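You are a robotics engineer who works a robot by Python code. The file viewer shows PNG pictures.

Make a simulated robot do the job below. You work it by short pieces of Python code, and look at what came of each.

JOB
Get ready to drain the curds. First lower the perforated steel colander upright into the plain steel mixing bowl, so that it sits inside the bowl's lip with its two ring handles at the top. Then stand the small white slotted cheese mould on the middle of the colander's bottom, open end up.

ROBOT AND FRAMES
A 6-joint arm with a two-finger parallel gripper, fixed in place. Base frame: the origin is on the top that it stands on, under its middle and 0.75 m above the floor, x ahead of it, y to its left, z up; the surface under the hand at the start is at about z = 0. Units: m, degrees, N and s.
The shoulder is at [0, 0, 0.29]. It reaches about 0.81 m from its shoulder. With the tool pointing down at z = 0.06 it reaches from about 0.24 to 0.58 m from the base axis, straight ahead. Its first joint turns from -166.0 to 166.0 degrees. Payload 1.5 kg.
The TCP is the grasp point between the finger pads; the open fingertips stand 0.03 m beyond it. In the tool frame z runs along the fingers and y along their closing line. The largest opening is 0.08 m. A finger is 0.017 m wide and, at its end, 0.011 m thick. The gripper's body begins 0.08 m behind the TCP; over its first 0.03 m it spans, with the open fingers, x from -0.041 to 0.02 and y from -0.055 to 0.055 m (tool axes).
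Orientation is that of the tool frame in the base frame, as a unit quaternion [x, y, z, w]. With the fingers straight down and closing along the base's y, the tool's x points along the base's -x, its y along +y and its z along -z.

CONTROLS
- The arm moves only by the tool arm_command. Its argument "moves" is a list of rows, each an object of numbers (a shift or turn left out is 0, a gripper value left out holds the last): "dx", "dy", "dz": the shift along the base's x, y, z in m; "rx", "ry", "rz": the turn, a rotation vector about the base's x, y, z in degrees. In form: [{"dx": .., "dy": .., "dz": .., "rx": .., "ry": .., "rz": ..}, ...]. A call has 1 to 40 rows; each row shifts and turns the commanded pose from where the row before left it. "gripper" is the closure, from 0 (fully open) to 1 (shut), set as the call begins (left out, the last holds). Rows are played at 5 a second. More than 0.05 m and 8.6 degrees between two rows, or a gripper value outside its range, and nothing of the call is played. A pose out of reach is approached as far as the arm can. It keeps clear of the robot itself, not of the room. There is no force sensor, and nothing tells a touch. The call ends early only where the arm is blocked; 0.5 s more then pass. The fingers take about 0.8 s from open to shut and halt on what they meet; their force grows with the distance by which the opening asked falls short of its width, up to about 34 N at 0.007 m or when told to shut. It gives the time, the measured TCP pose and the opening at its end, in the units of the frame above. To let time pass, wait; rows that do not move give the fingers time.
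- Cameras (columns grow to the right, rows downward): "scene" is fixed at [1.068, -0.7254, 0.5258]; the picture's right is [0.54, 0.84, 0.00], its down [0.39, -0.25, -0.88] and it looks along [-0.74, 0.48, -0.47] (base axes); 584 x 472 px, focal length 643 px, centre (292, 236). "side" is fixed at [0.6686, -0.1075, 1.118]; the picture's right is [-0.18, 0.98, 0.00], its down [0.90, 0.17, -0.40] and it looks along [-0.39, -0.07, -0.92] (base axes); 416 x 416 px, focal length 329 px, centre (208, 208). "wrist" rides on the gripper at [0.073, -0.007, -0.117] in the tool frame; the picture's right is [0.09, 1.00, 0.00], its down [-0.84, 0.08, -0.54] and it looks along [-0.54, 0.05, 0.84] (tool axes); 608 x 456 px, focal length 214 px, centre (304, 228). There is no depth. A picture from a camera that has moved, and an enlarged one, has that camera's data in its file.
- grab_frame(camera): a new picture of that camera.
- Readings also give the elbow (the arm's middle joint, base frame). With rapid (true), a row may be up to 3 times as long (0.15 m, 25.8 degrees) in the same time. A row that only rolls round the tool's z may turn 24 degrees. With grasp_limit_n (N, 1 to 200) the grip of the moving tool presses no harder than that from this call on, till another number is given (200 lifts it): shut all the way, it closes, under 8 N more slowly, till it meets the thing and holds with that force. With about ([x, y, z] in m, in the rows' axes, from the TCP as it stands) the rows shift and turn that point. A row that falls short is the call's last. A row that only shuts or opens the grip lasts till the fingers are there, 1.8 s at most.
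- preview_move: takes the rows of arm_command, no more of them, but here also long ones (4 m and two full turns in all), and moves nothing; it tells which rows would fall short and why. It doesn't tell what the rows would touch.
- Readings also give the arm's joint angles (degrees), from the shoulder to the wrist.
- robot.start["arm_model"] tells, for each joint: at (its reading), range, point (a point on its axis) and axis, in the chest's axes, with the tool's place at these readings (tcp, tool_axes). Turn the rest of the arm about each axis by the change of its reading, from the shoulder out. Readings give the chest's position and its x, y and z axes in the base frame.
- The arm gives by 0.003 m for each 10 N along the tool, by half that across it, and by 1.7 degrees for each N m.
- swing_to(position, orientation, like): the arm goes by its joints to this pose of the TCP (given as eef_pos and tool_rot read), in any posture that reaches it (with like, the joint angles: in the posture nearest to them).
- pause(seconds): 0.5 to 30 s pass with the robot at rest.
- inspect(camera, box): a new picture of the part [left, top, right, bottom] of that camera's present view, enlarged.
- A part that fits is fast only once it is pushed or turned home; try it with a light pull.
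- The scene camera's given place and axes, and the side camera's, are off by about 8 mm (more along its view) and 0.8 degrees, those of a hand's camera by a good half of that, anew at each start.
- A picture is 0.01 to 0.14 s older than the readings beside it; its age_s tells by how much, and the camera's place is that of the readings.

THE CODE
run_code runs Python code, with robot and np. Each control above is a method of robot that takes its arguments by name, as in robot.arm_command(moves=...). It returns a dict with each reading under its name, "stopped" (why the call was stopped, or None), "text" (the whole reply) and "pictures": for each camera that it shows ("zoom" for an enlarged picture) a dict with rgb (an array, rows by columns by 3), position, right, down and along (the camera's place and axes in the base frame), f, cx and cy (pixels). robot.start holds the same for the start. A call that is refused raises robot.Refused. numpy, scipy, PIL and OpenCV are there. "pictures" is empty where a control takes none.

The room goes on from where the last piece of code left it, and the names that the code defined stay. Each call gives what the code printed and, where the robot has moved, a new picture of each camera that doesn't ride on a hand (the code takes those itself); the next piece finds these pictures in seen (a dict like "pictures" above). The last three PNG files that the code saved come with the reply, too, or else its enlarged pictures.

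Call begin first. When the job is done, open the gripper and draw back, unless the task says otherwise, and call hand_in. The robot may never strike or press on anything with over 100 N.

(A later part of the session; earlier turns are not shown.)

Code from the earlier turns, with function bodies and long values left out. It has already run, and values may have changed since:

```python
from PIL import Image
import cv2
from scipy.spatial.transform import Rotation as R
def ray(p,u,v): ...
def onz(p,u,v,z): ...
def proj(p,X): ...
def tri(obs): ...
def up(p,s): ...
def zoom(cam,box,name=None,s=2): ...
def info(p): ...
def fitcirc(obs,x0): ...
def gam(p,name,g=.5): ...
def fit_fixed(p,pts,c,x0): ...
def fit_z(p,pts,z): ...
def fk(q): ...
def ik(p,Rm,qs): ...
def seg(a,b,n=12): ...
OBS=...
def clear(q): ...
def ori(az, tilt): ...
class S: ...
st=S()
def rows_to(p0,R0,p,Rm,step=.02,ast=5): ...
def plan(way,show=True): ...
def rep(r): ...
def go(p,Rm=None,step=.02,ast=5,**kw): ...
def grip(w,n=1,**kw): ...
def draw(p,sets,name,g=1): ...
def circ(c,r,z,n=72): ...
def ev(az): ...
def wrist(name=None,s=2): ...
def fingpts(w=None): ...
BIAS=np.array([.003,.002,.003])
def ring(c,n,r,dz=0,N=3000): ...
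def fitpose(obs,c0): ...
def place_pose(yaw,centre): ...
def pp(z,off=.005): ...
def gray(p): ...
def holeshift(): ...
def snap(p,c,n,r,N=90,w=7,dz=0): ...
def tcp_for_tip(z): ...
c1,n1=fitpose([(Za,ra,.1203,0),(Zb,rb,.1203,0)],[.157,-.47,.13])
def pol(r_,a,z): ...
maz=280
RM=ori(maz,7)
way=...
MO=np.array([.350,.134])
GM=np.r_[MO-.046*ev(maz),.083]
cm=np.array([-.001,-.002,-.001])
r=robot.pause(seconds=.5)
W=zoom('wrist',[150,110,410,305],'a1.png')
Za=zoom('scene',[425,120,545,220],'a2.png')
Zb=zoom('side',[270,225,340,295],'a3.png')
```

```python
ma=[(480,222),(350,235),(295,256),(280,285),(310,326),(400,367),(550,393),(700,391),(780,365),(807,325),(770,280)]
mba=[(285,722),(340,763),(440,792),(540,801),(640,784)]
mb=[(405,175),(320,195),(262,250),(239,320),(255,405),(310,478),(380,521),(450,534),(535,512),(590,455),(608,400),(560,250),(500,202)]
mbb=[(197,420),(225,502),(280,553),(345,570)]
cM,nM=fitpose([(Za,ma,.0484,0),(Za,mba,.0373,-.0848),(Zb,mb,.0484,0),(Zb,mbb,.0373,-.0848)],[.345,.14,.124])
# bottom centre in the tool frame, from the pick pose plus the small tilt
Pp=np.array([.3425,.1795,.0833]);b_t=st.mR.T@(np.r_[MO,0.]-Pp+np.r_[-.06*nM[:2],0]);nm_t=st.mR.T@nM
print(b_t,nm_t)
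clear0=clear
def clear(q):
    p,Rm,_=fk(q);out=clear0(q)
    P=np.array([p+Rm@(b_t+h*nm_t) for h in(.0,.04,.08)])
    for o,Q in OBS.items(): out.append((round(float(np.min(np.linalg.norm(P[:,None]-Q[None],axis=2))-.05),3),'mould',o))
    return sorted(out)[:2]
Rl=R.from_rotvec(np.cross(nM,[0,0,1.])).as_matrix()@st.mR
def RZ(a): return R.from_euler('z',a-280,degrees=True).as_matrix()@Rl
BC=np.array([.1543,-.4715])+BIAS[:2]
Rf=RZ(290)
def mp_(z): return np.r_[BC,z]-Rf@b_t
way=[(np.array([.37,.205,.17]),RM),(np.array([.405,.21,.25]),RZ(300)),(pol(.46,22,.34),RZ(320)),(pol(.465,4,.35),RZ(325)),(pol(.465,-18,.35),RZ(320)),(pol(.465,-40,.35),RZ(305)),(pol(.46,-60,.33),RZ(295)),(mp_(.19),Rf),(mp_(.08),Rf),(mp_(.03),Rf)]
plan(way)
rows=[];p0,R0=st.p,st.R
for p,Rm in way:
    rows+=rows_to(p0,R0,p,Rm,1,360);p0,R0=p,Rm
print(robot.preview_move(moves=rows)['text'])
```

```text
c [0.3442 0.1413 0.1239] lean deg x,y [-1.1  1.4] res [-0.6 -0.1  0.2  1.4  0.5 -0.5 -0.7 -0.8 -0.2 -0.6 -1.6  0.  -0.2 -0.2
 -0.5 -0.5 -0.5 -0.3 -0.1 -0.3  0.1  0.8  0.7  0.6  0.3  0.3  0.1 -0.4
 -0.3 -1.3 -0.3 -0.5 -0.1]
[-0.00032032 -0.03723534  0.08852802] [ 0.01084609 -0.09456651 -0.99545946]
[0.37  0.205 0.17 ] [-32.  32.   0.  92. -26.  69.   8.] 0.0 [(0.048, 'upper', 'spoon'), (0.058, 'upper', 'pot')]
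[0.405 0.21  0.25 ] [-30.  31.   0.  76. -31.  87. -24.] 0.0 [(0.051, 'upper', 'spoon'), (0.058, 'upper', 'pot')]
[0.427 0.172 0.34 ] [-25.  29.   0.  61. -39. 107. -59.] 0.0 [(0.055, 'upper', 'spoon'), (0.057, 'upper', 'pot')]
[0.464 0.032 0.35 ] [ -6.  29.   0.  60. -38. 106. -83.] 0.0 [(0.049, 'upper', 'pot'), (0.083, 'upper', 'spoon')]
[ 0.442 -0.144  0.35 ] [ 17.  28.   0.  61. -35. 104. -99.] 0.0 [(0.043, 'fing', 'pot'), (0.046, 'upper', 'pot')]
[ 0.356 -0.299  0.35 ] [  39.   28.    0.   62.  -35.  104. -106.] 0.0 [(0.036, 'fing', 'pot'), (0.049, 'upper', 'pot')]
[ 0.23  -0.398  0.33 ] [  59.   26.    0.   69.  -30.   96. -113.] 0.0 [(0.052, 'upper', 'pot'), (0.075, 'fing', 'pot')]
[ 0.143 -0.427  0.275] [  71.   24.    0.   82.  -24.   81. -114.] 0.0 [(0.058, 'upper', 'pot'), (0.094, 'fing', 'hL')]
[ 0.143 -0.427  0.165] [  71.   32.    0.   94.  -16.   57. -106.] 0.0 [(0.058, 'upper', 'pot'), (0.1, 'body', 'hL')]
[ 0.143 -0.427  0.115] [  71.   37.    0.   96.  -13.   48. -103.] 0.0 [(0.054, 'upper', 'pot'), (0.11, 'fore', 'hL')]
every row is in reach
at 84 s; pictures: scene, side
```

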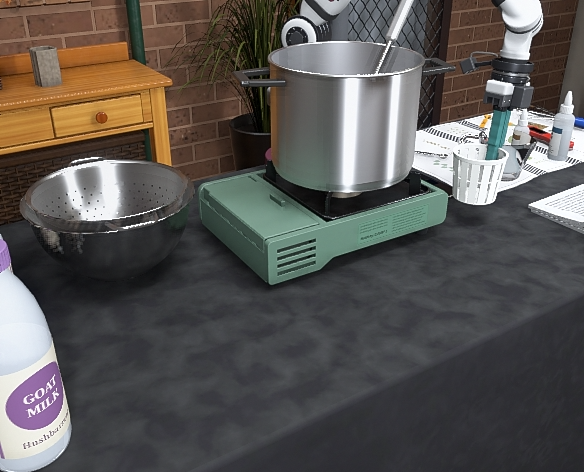

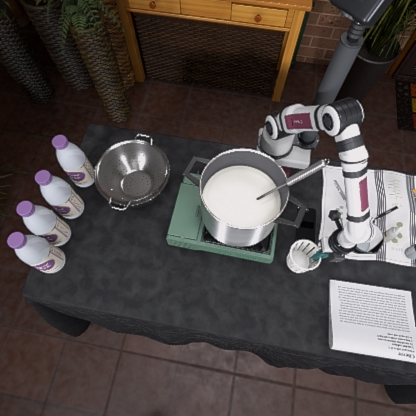

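```python
for p,Rm in way[:8]:
    go(p,Rm,step=.017,ast=4)
go(mp_(.06),Rf,step=.012)
r=robot.pause(seconds=.5);rep(r)
W=zoom('wrist',[130,90,410,300],'a1.png')
Za=zoom('scene',[0,115,220,295],'a2.png')
Zb=zoom('side',[75,115,185,225],'a3.png')
print(st.mp+st.mR@b_t,BC)
```

```text
t 84.7 pos [0.3713, 0.2074, 0.1695] err mm [ 1.3  2.4 -0.5] rot err [-0.  -0.1 -0.3] w 0.0012 q [-32.7, 32.4, 0.0, 92.0, -26.5, 68.5, 8.4] stopped None
t 86.4 pos [0.4052, 0.2115, 0.2502] err mm [0.2 1.5 0.2] rot err [ 0.1 -0.1 -0.1] w 0.0012 q [-30.2, 31.4, 0.0, 76.0, -31.0, 86.8, -23.1] stopped None
t 87.9 pos [0.4256, 0.1743, 0.3409] err mm [-0.9  2.   0.9] rot err [ 0.4 -0.1  0.1] w 0.0012 q [-24.7, 29.3, 0.0, 61.1, -38.6, 106.3, -58.6] stopped None
t 90.1 pos [0.4651, 0.0339, 0.3487] err mm [ 1.2  1.5 -1.3] rot err [ 0.1  0.  -0.2] w 0.0012 q [-6.1, 28.7, 0.0, 60.4, -37.3, 105.5, -81.6] stopped None
t 92.7 pos [0.443, -0.1428, 0.3506] err mm [0.8 0.9 0.6] rot err [0.1 0.2 0. ] w 0.0012 q [16.5, 27.8, 0.0, 61.5, -35.4, 104.1, -98.9] stopped None
t 95.4 pos [0.3562, -0.2968, 0.3485] err mm [-0.   2.1 -1.5] rot err [ 0.3 -0.   0.1] w 0.0012 q [38.8, 27.3, 0.0, 62.8, -33.9, 102.7, -105.5] stopped None
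t 97.8 pos [0.2304, -0.3953, 0.3293] err mm [ 0.4  3.1 -0.7] rot err [ 0.2 -0.3 -0.1] w 0.0012 q [59.4, 25.2, 0.0, 69.9, -29.7, 95.4, -112.6] stopped None
t 99.6 pos [0.1438, -0.4229, 0.2754] err mm [1.2 3.6 0.8] rot err [ 0.1 -0.1 -0.2] w 0.0012 q [71.2, 23.9, 0.0, 83.3, -23.0, 79.8, -113.3] stopped None
t 102.2 pos [0.1424, -0.4218, 0.1446] err mm [-0.2  4.7 -0. ] rot err [ 0.2 -0.  -0.2] w 0.0012 q [71.1, 33.3, 0.0, 96.2, -14.5, 52.7, -104.2] stopped None
t 102.7 pos [0.1425, -0.4219, 0.1449] err mm [-0.1  4.6  0.3] rot err [ 0.1 -0.1 -0.2] w 0.0012 q [71.1, 33.2, 0.0, 96.3, -14.5, 52.6, -104.2] stopped None
[ 0.1572893  -0.46481146  0.06026155] [ 0.1573 -0.4695]
at 103 s; pictures: scene, side, a1.png, a2.png, a3.png
```

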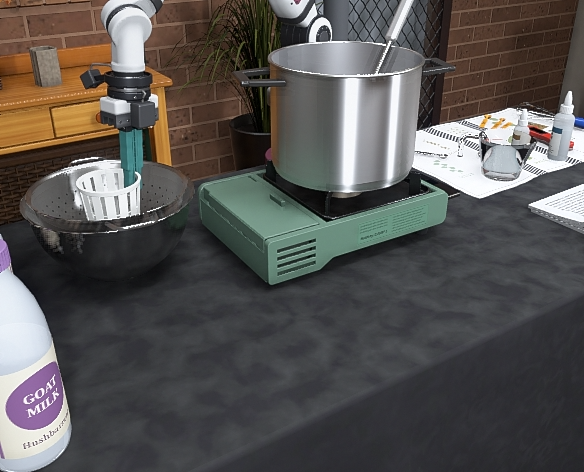

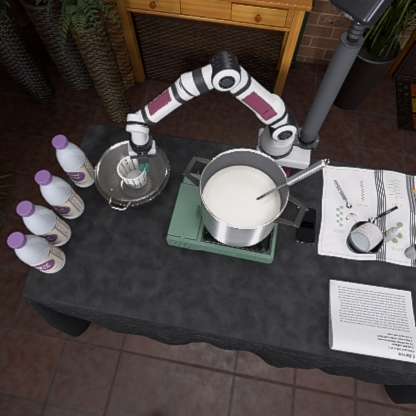

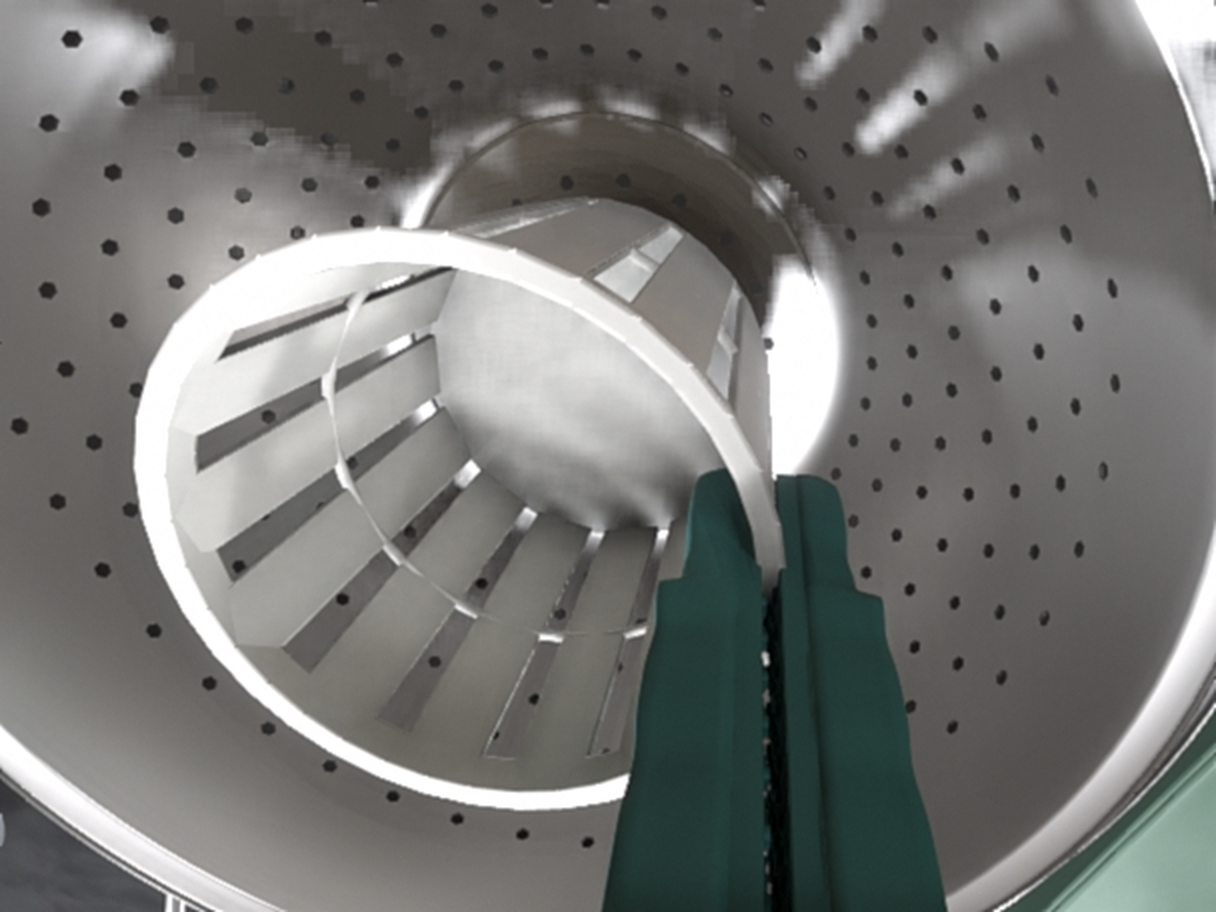

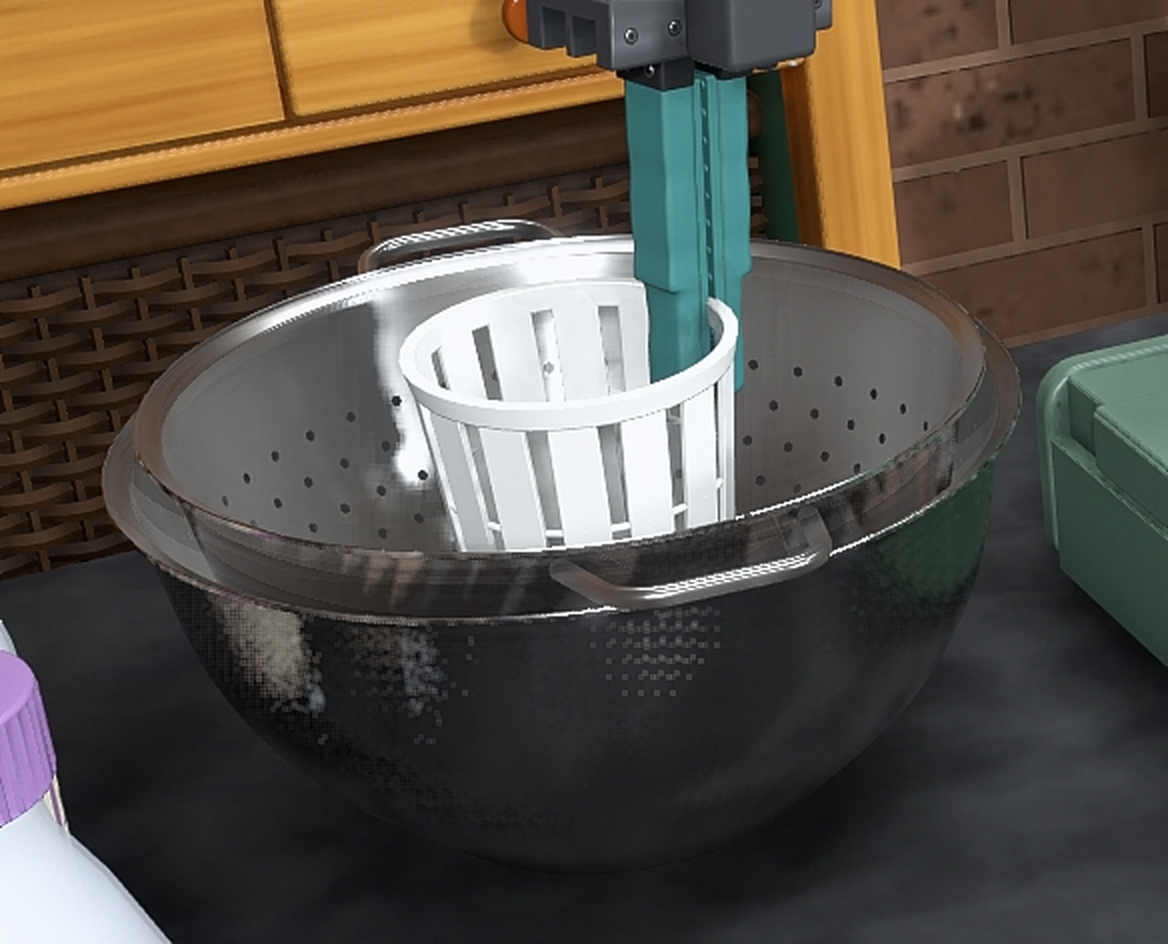

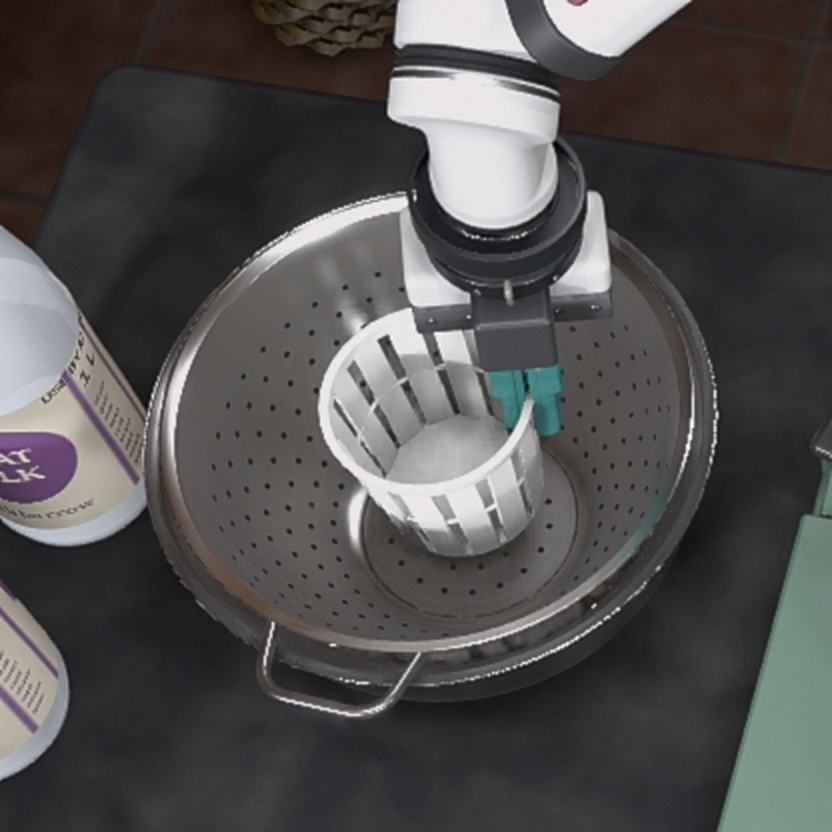

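```python
ma=[(580,280),(480,295),(420,324),(399,358),(420,390),(480,409),(560,411),(650,393),(715,358),(738,325),(725,303)]
mb=[(400,310),(350,337),(318,405),(335,455),(380,486),(430,496),(490,473),(525,432)]
mbb=[(430,549),(465,557),(505,545),(533,520),(544,485)]
cM2,nM2=fitpose([(Za,ma,.0484,0),(Zb,mb,.0484,0),(Zb,mbb,.0373,-.0848)],[.155,-.467,.14])
bot=cM2-.0848*nM2;print('mould bottom (cam)',bot,'colander bottom (cam)',c1-.1045*n1)
dxy=np.r_[np.array([.1543,-.4715])-bot[:2],0];print(dxy)
```

```text
c [ 0.1524 -0.4678  0.1429] lean deg x,y [ 1. -0.] res [ 1.1  0.7  1.4  2.6  0.5 -0.5 -0.8 -0.5  0.3 -1.3 -1.1 -1.7 -2.5 -1.8
 -0.2  1.2 -0.5  0.3  0.9  0.7 -0.3 -0.1 -0.2  0.3]
mould bottom (cam) [ 0.15097011 -0.46782018  0.05814535] colander bottom (cam) [ 0.15411986 -0.47070908  0.02786697]
[ 0.00332989 -0.00367982  0.        ]
at 103 s; pictures: none, as the robot has not moved
```

```python
sh=np.array([.002,-.004,0])
go(mp_(.042)+sh,Rf,step=.005);r=robot.pause(seconds=.5);rep(r)
Wm=zoom('wrist',[130,90,410,300])
MP=np.float32([[198,437],[198,470],[222,356],[218,550],[283,648],[433,335],[437,400],[485,755],[315,236],[672,225]])
def mshift():
    p=zoom('wrist',[130,90,410,300])
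    q,s,_=cv2.calcOpticalFlowPyrLK(gray(Wm),gray(p),MP.reshape(-1,1,2),None,winSize=(25,25),maxLevel=2)
    d=np.median(q.reshape(-1,2)-MP,0);print('  mould shift',np.round(d,1));return p,np.linalg.norm(d)
for z in(.038,.036,.034,.032,.030,.028):
    go(mp_(z)+sh,Rf,step=.003);r=robot.pause(seconds=.5);rep(r)
    print('  bottom z',round((st.mp+st.mR@b_t)[2],4))
    p,d=mshift()
    if d>1.5 or st.mp[2]-st.p[2]>.0022: break
Image.fromarray(p['rgb']).save('a1.png')
Zb=zoom('side',[95,140,165,210],'a3.png')
```

```text
t 103.8 pos [0.1439, -0.4283, 0.1265] err mm [-0.7  2.2 -0.1] rot err [ 0.2 -0.2 -0.2] w 0.0012 q [71.2, 36.1, 0.0, 95.5, -13.7, 50.2, -103.6] stopped None
t 104.3 pos [0.1438, -0.4282, 0.1269] err mm [-0.8  2.3  0.3] rot err [ 0.1 -0.  -0.1] w 0.0012 q [71.2, 36.0, 0.0, 95.5, -13.7, 50.1, -103.5] stopped None
t 105.1 pos [0.1449, -0.4287, 0.1232] err mm [0.3 1.8 0.6] rot err [ 0.1 -0.  -0.1] w 0.0012 q [71.0, 36.6, 0.0, 95.6, -13.6, 49.5, -103.1] stopped None
t 105.6 pos [0.1448, -0.4287, 0.1232] err mm [0.2 1.8 0.6] rot err [ 0.1 -0.  -0.1] w 0.0012 q [71.0, 36.6, 0.0, 95.6, -13.6, 49.4, -103.1] stopped None
  bottom z 0.0385
  mould shift [0.  0.1]
t 106.0 pos [0.1456, -0.4267, 0.1204] err mm [ 1.   3.8 -0.2] rot err [ 0.1 -0.  -0.1] w 0.0012 q [71.0, 36.8, 0.0, 95.7, -13.5, 49.0, -103.0] stopped None
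t 106.5 pos [0.1456, -0.4266, 0.1205] err mm [ 1.   3.9 -0.1] rot err [ 0.1 -0.  -0.1] w 0.0012 q [71.0, 36.8, 0.0, 95.7, -13.5, 49.0, -103.0] stopped None
  bottom z 0.0358
  mould shift [0. 0.]
t 107.1 pos [0.1453, -0.4281, 0.1197] err mm [0.7 2.4 1.1] rot err [ 0.1 -0.  -0.1] w 0.0012 q [71.0, 37.0, 0.0, 95.7, -13.4, 48.7, -102.9] stopped None
t 107.6 pos [0.1453, -0.4281, 0.1198] err mm [0.7 2.4 1.2] rot err [ 0.1 -0.  -0.1] w 0.0012 q [71.0, 37.0, 0.0, 95.7, -13.4, 48.7, -102.9] stopped None
  bottom z 0.0351
  mould shift [ 0. -0.]
t 108.1 pos [0.1459, -0.4265, 0.1187] err mm [1.3 4.  2.1] rot err [-0.  -0.2 -0.1] w 0.0012 q [70.9, 37.1, 0.0, 96.1, -13.2, 48.1, -102.5] stopped None
t 108.6 pos [0.1459, -0.4264, 0.1186] err mm [1.3 4.1 2. ] rot err [-0.1 -0.2 -0.1] w 0.0012 q [71.0, 37.0, 0.0, 96.2, -13.2, 47.9, -102.5] stopped None
  bottom z 0.0341
  mould shift [-0.7 -0.8]
t 109.0 pos [0.1459, -0.4264, 0.1183] err mm [1.3 4.1 3.7] rot err [-0.3 -0.2 -0.1] w 0.0012 q [71.0, 37.1, 0.0, 96.3, -13.0, 47.7, -102.6] stopped None
t 109.5 pos [0.1457, -0.4267, 0.1165] err mm [1.1 3.8 1.9] rot err [-0.3 -0.4 -0.2] w 0.0012 q [71.0, 37.0, 0.0, 96.4, -12.8, 47.5, -102.7] stopped None
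  bottom z 0.0323
  mould shift [-1.1 -0.4]
t 109.8 pos [0.1457, -0.4268, 0.1161] err mm [1.1 3.7 3.5] rot err [-0.5 -0.3 -0.1] w 0.0012 q [71.1, 37.0, 0.0, 96.5, -12.6, 47.2, -102.8] stopped None
t 110.3 pos [0.1457, -0.4269, 0.116] err mm [1.1 3.6 3.4] rot err [-0.4 -0.5 -0.1] w 0.0012 q [71.1, 37.0, 0.0, 96.6, -12.5, 47.1, -102.9] stopped None
  bottom z 0.0318
  mould shift [-2.   0.3]
at 110 s; pictures: scene, side, a1.png, a3.png
```

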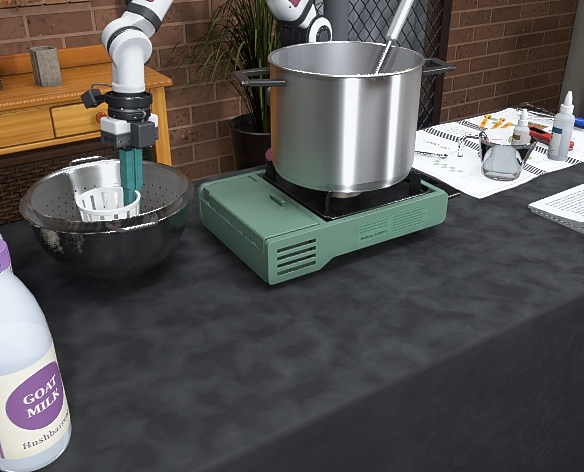

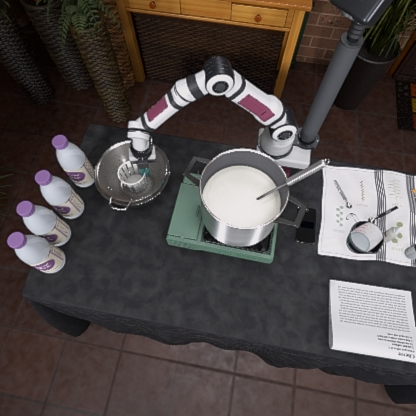

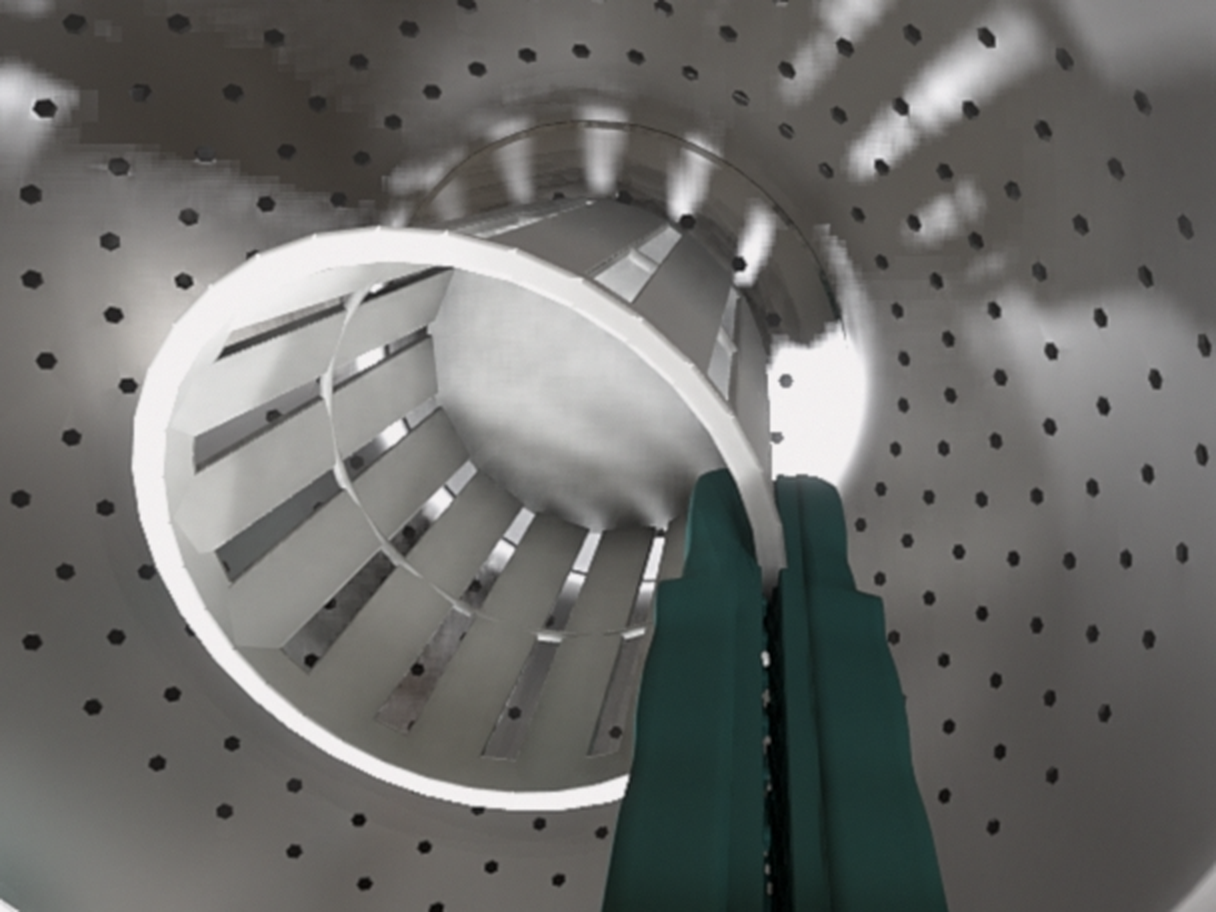

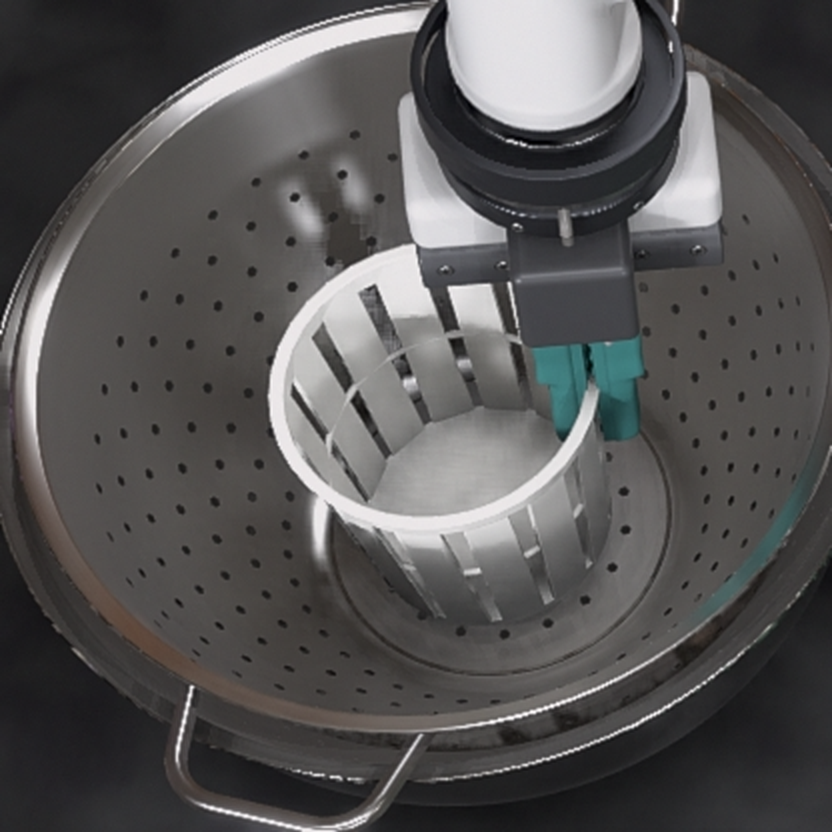

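```python
go(mp_(.032)+sh,Rf,step=.003)
grip(.022);robot.pause(seconds=.5)
go(st.p-.05*Rf[:,2],Rf,step=.005)
go(st.p+[0,.005,.06],Rf,step=.012)
r=grip(.08,grasp_limit_n=200)
r=robot.pause(seconds=1);rep(r)
W=zoom('wrist',[150,60,430,270],'a1.png')
Za=zoom('scene',[0,115,220,295],'a2.png')
```

```text
t 111.1 pos [0.1456, -0.4268, 0.1188] err mm [1.  3.7 2.2] rot err [-0.2 -0.3 -0.2] w 0.0012 q [71.0, 37.2, 0.0, 96.1, -13.0, 47.8, -102.7] stopped None
t 111.8 pos [0.1463, -0.4284, 0.1165] err mm [ 1.7  2.1 -0.1] rot err [ 0.2  0.1 -0.2] w 0.0222 q [70.8, 37.5, 0.0, 95.6, -13.6, 48.4, -102.4] stopped None
t 115.0 pos [0.1455, -0.4239, 0.1661] err mm [ 2.   2.  -0.3] rot err [0.  0.2 0. ] w 0.0222 q [70.8, 31.5, 0.0, 94.4, -16.0, 56.9, -105.0] stopped None
t 116.5 pos [0.1451, -0.4187, 0.2271] err mm [1.6 2.2 0.7] rot err [0.  0.2 0. ] w 0.0222 q [70.6, 25.7, 0.0, 90.2, -19.7, 69.0, -108.7] stopped None
t 117.5 pos [0.1453, -0.4183, 0.2268] err mm [1.8 2.6 0.4] rot err [0.  0.2 0. ] w 0.0799 q [70.5, 25.7, 0.0, 90.3, -19.7, 68.9, -108.7] stopped None
t 118.5 pos [0.1453, -0.4183, 0.2268] err mm [1.8 2.6 0.4] rot err [ 0.   0.1 -0.1] w 0.0799 q [70.5, 25.7, 0.0, 90.3, -19.7, 68.9, -108.7] stopped None
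at 119 s; pictures: scene, side, a1.png, a2.png
```

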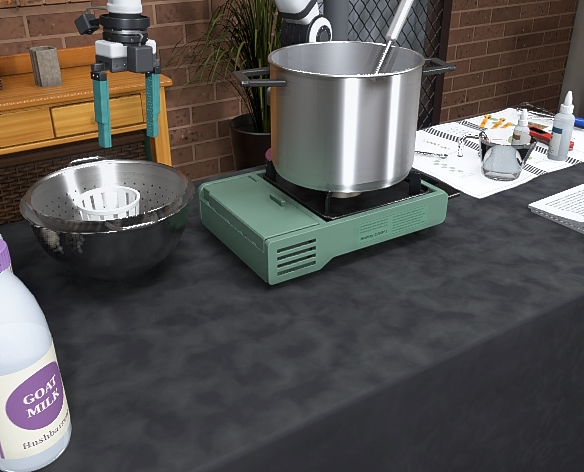

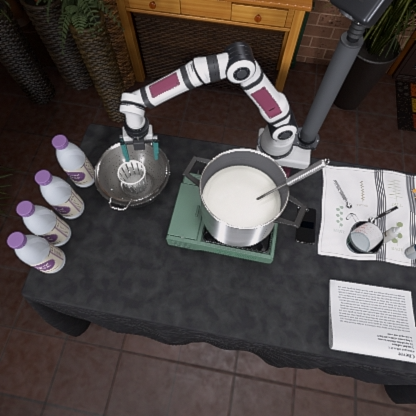

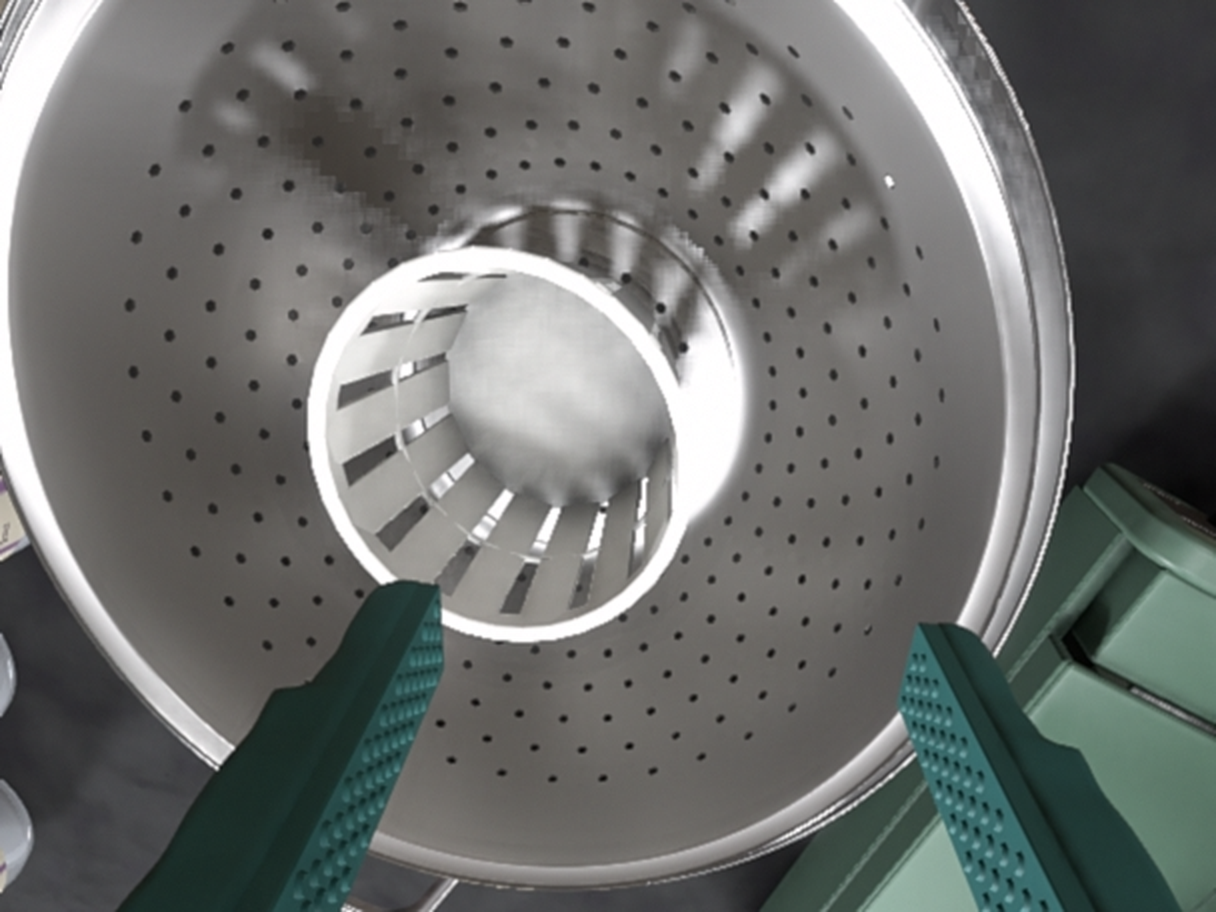

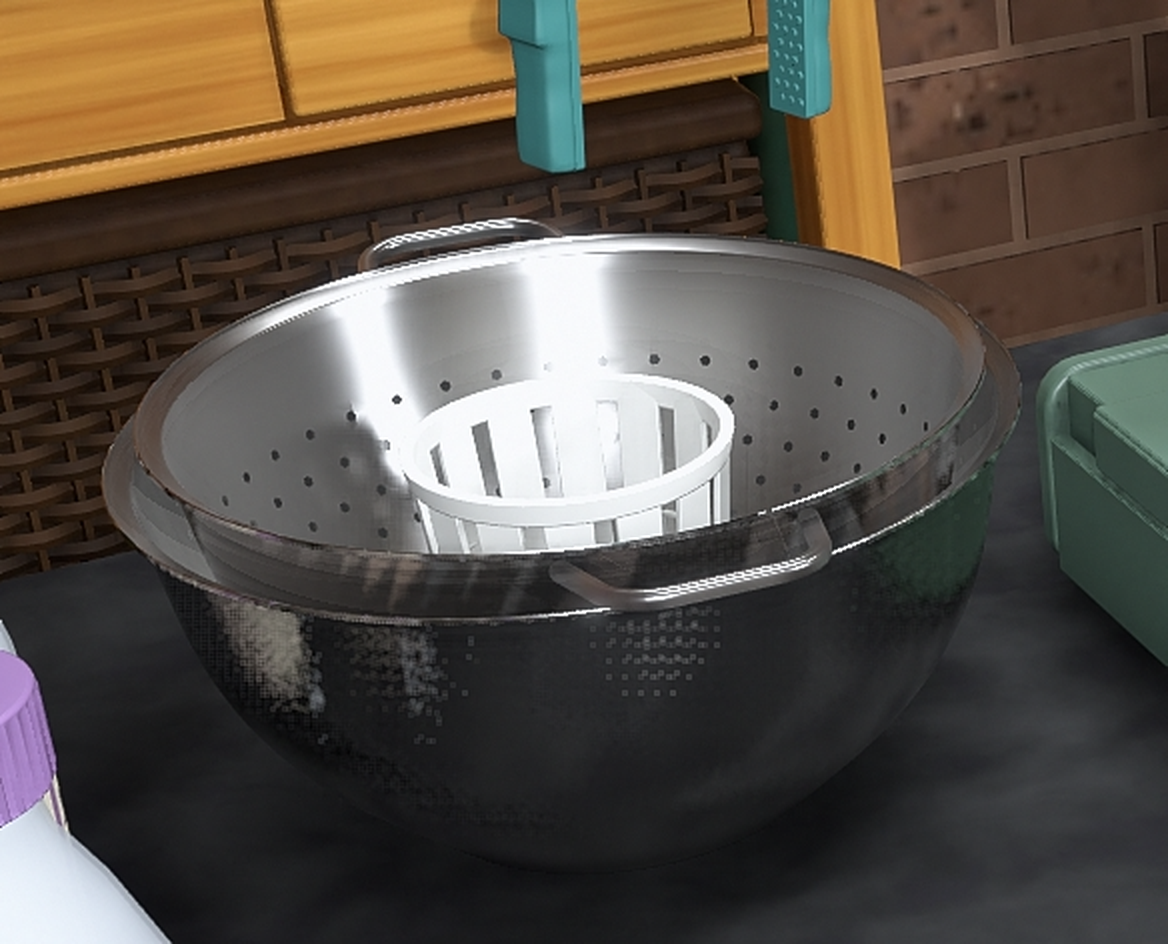

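```python
w=[(np.array([.15,-.42,.31]),Rf),(pol(.45,-52,.35),RZ(290))]
plan(w)
for p,Rm in w: go(p,Rm,step=.017)
r=robot.pause(seconds=3);rep(r)
Za=zoom('scene',[0,115,220,295])
Zb=zoom('side',[75,115,185,225],'a1.png')
now={k:robot.grab_frame(camera=k)['pictures'][k]['rgb'] for k in('scene','side')}
for k,nm in(('scene','a2.png'),('side','a3.png')):
    d=np.abs(now[k].astype(int)-robot.start['pictures'][k]['rgb']).max(2)
    im=now[k].copy();im[cv2.medianBlur(d.astype('uint8'),3)>40]=(255,0,0)
    Image.fromarray(im).resize((im.shape[1]*2,im.shape[0]*2)).save(nm)
```

```text
[ 0.15 -0.42  0.31] [  70.   23.    0.   77.  -27.   89. -116.] 0.0 [(0.062, 'upper', 'pot'), (0.102, 'body', 'hL')]
[ 0.277 -0.355  0.35 ] [  51.   24.    0.   67.  -34.  101. -102.] 0.0 [(0.056, 'upper', 'pot'), (0.066, 'fing', 'hL')]
t 120.1 pos [0.1509, -0.4173, 0.3104] err mm [0.9 2.7 0.4] rot err [ 0.   0.1 -0.1] w 0.0799 q [69.7, 22.6, 0.0, 77.9, -26.7, 88.4, -115.0] stopped None
t 122.3 pos [0.2774, -0.3514, 0.3501] err mm [0.4 3.2 0.1] rot err [ 0.   0.2 -0.1] w 0.0799 q [50.3, 23.9, 0.0, 68.0, -33.6, 100.4, -100.7] stopped None
t 125.3 pos [0.277, -0.3516, 0.35] err mm [-0.  3.  0.] rot err [ 0.   0.1 -0.2] w 0.0799 q [50.5, 23.8, 0.0, 68.1, -33.4, 100.3, -100.8] stopped None
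at 125 s; pictures: scene, side, a1.png, a2.png, a3.png
```

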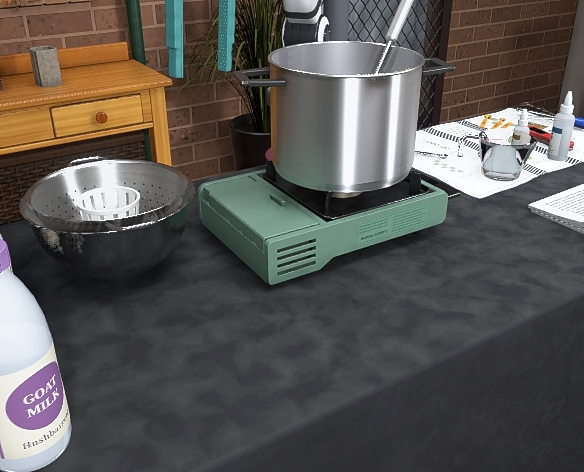

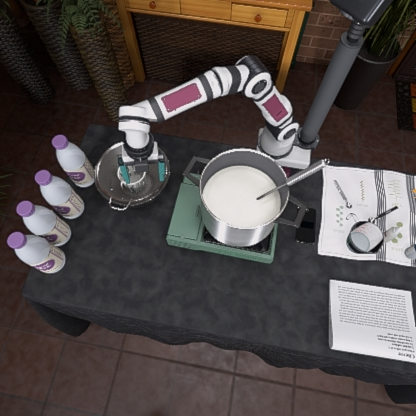

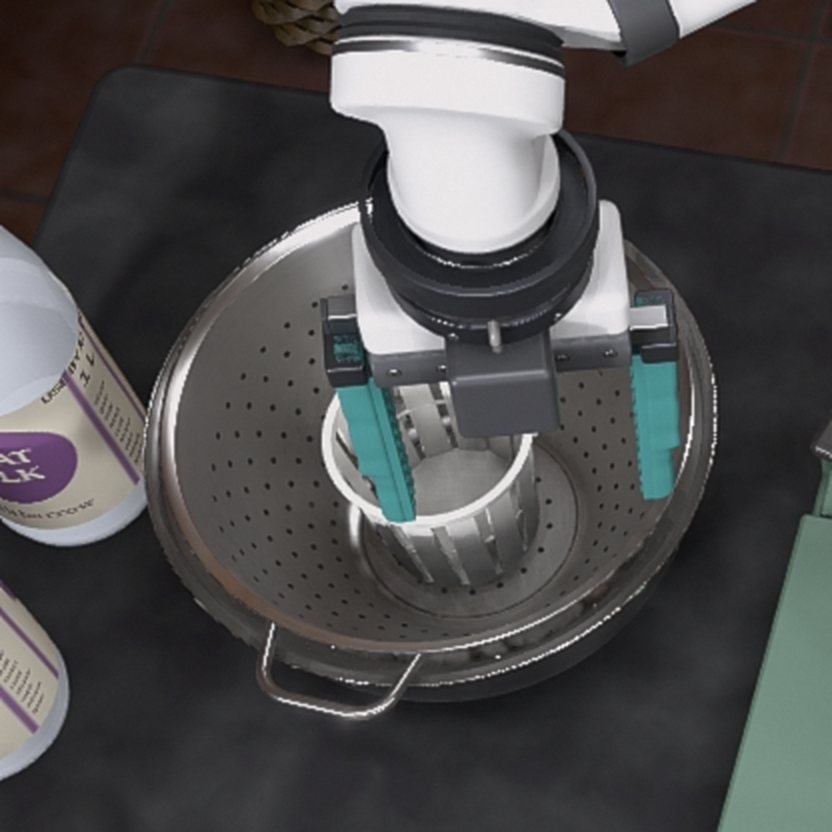

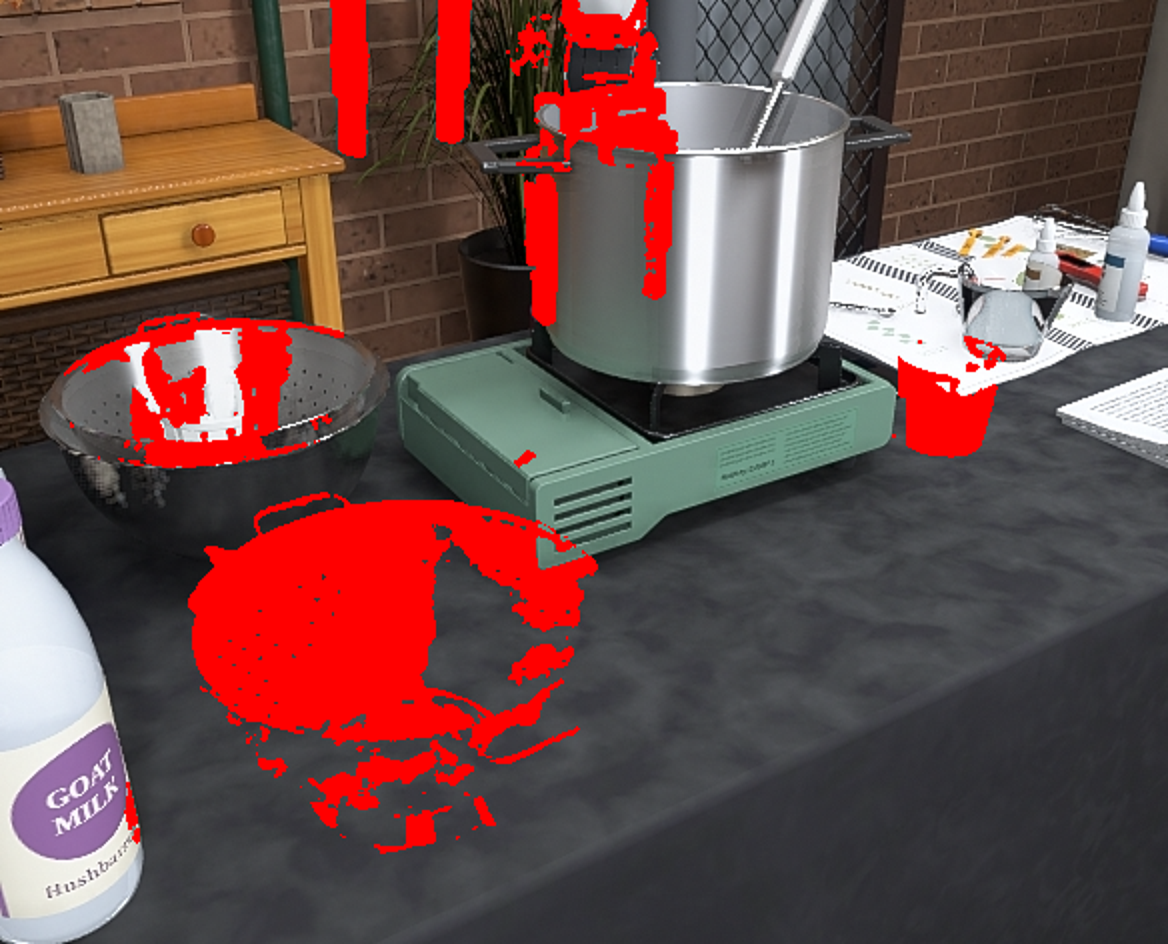

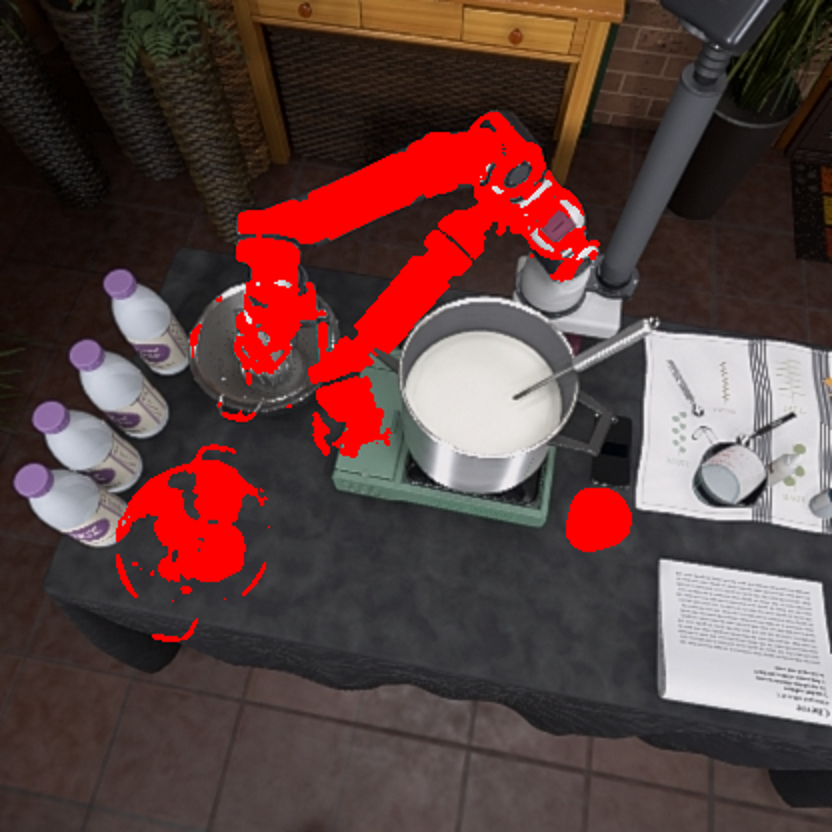

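Request:
hand_in()

```text
Handed in.
```

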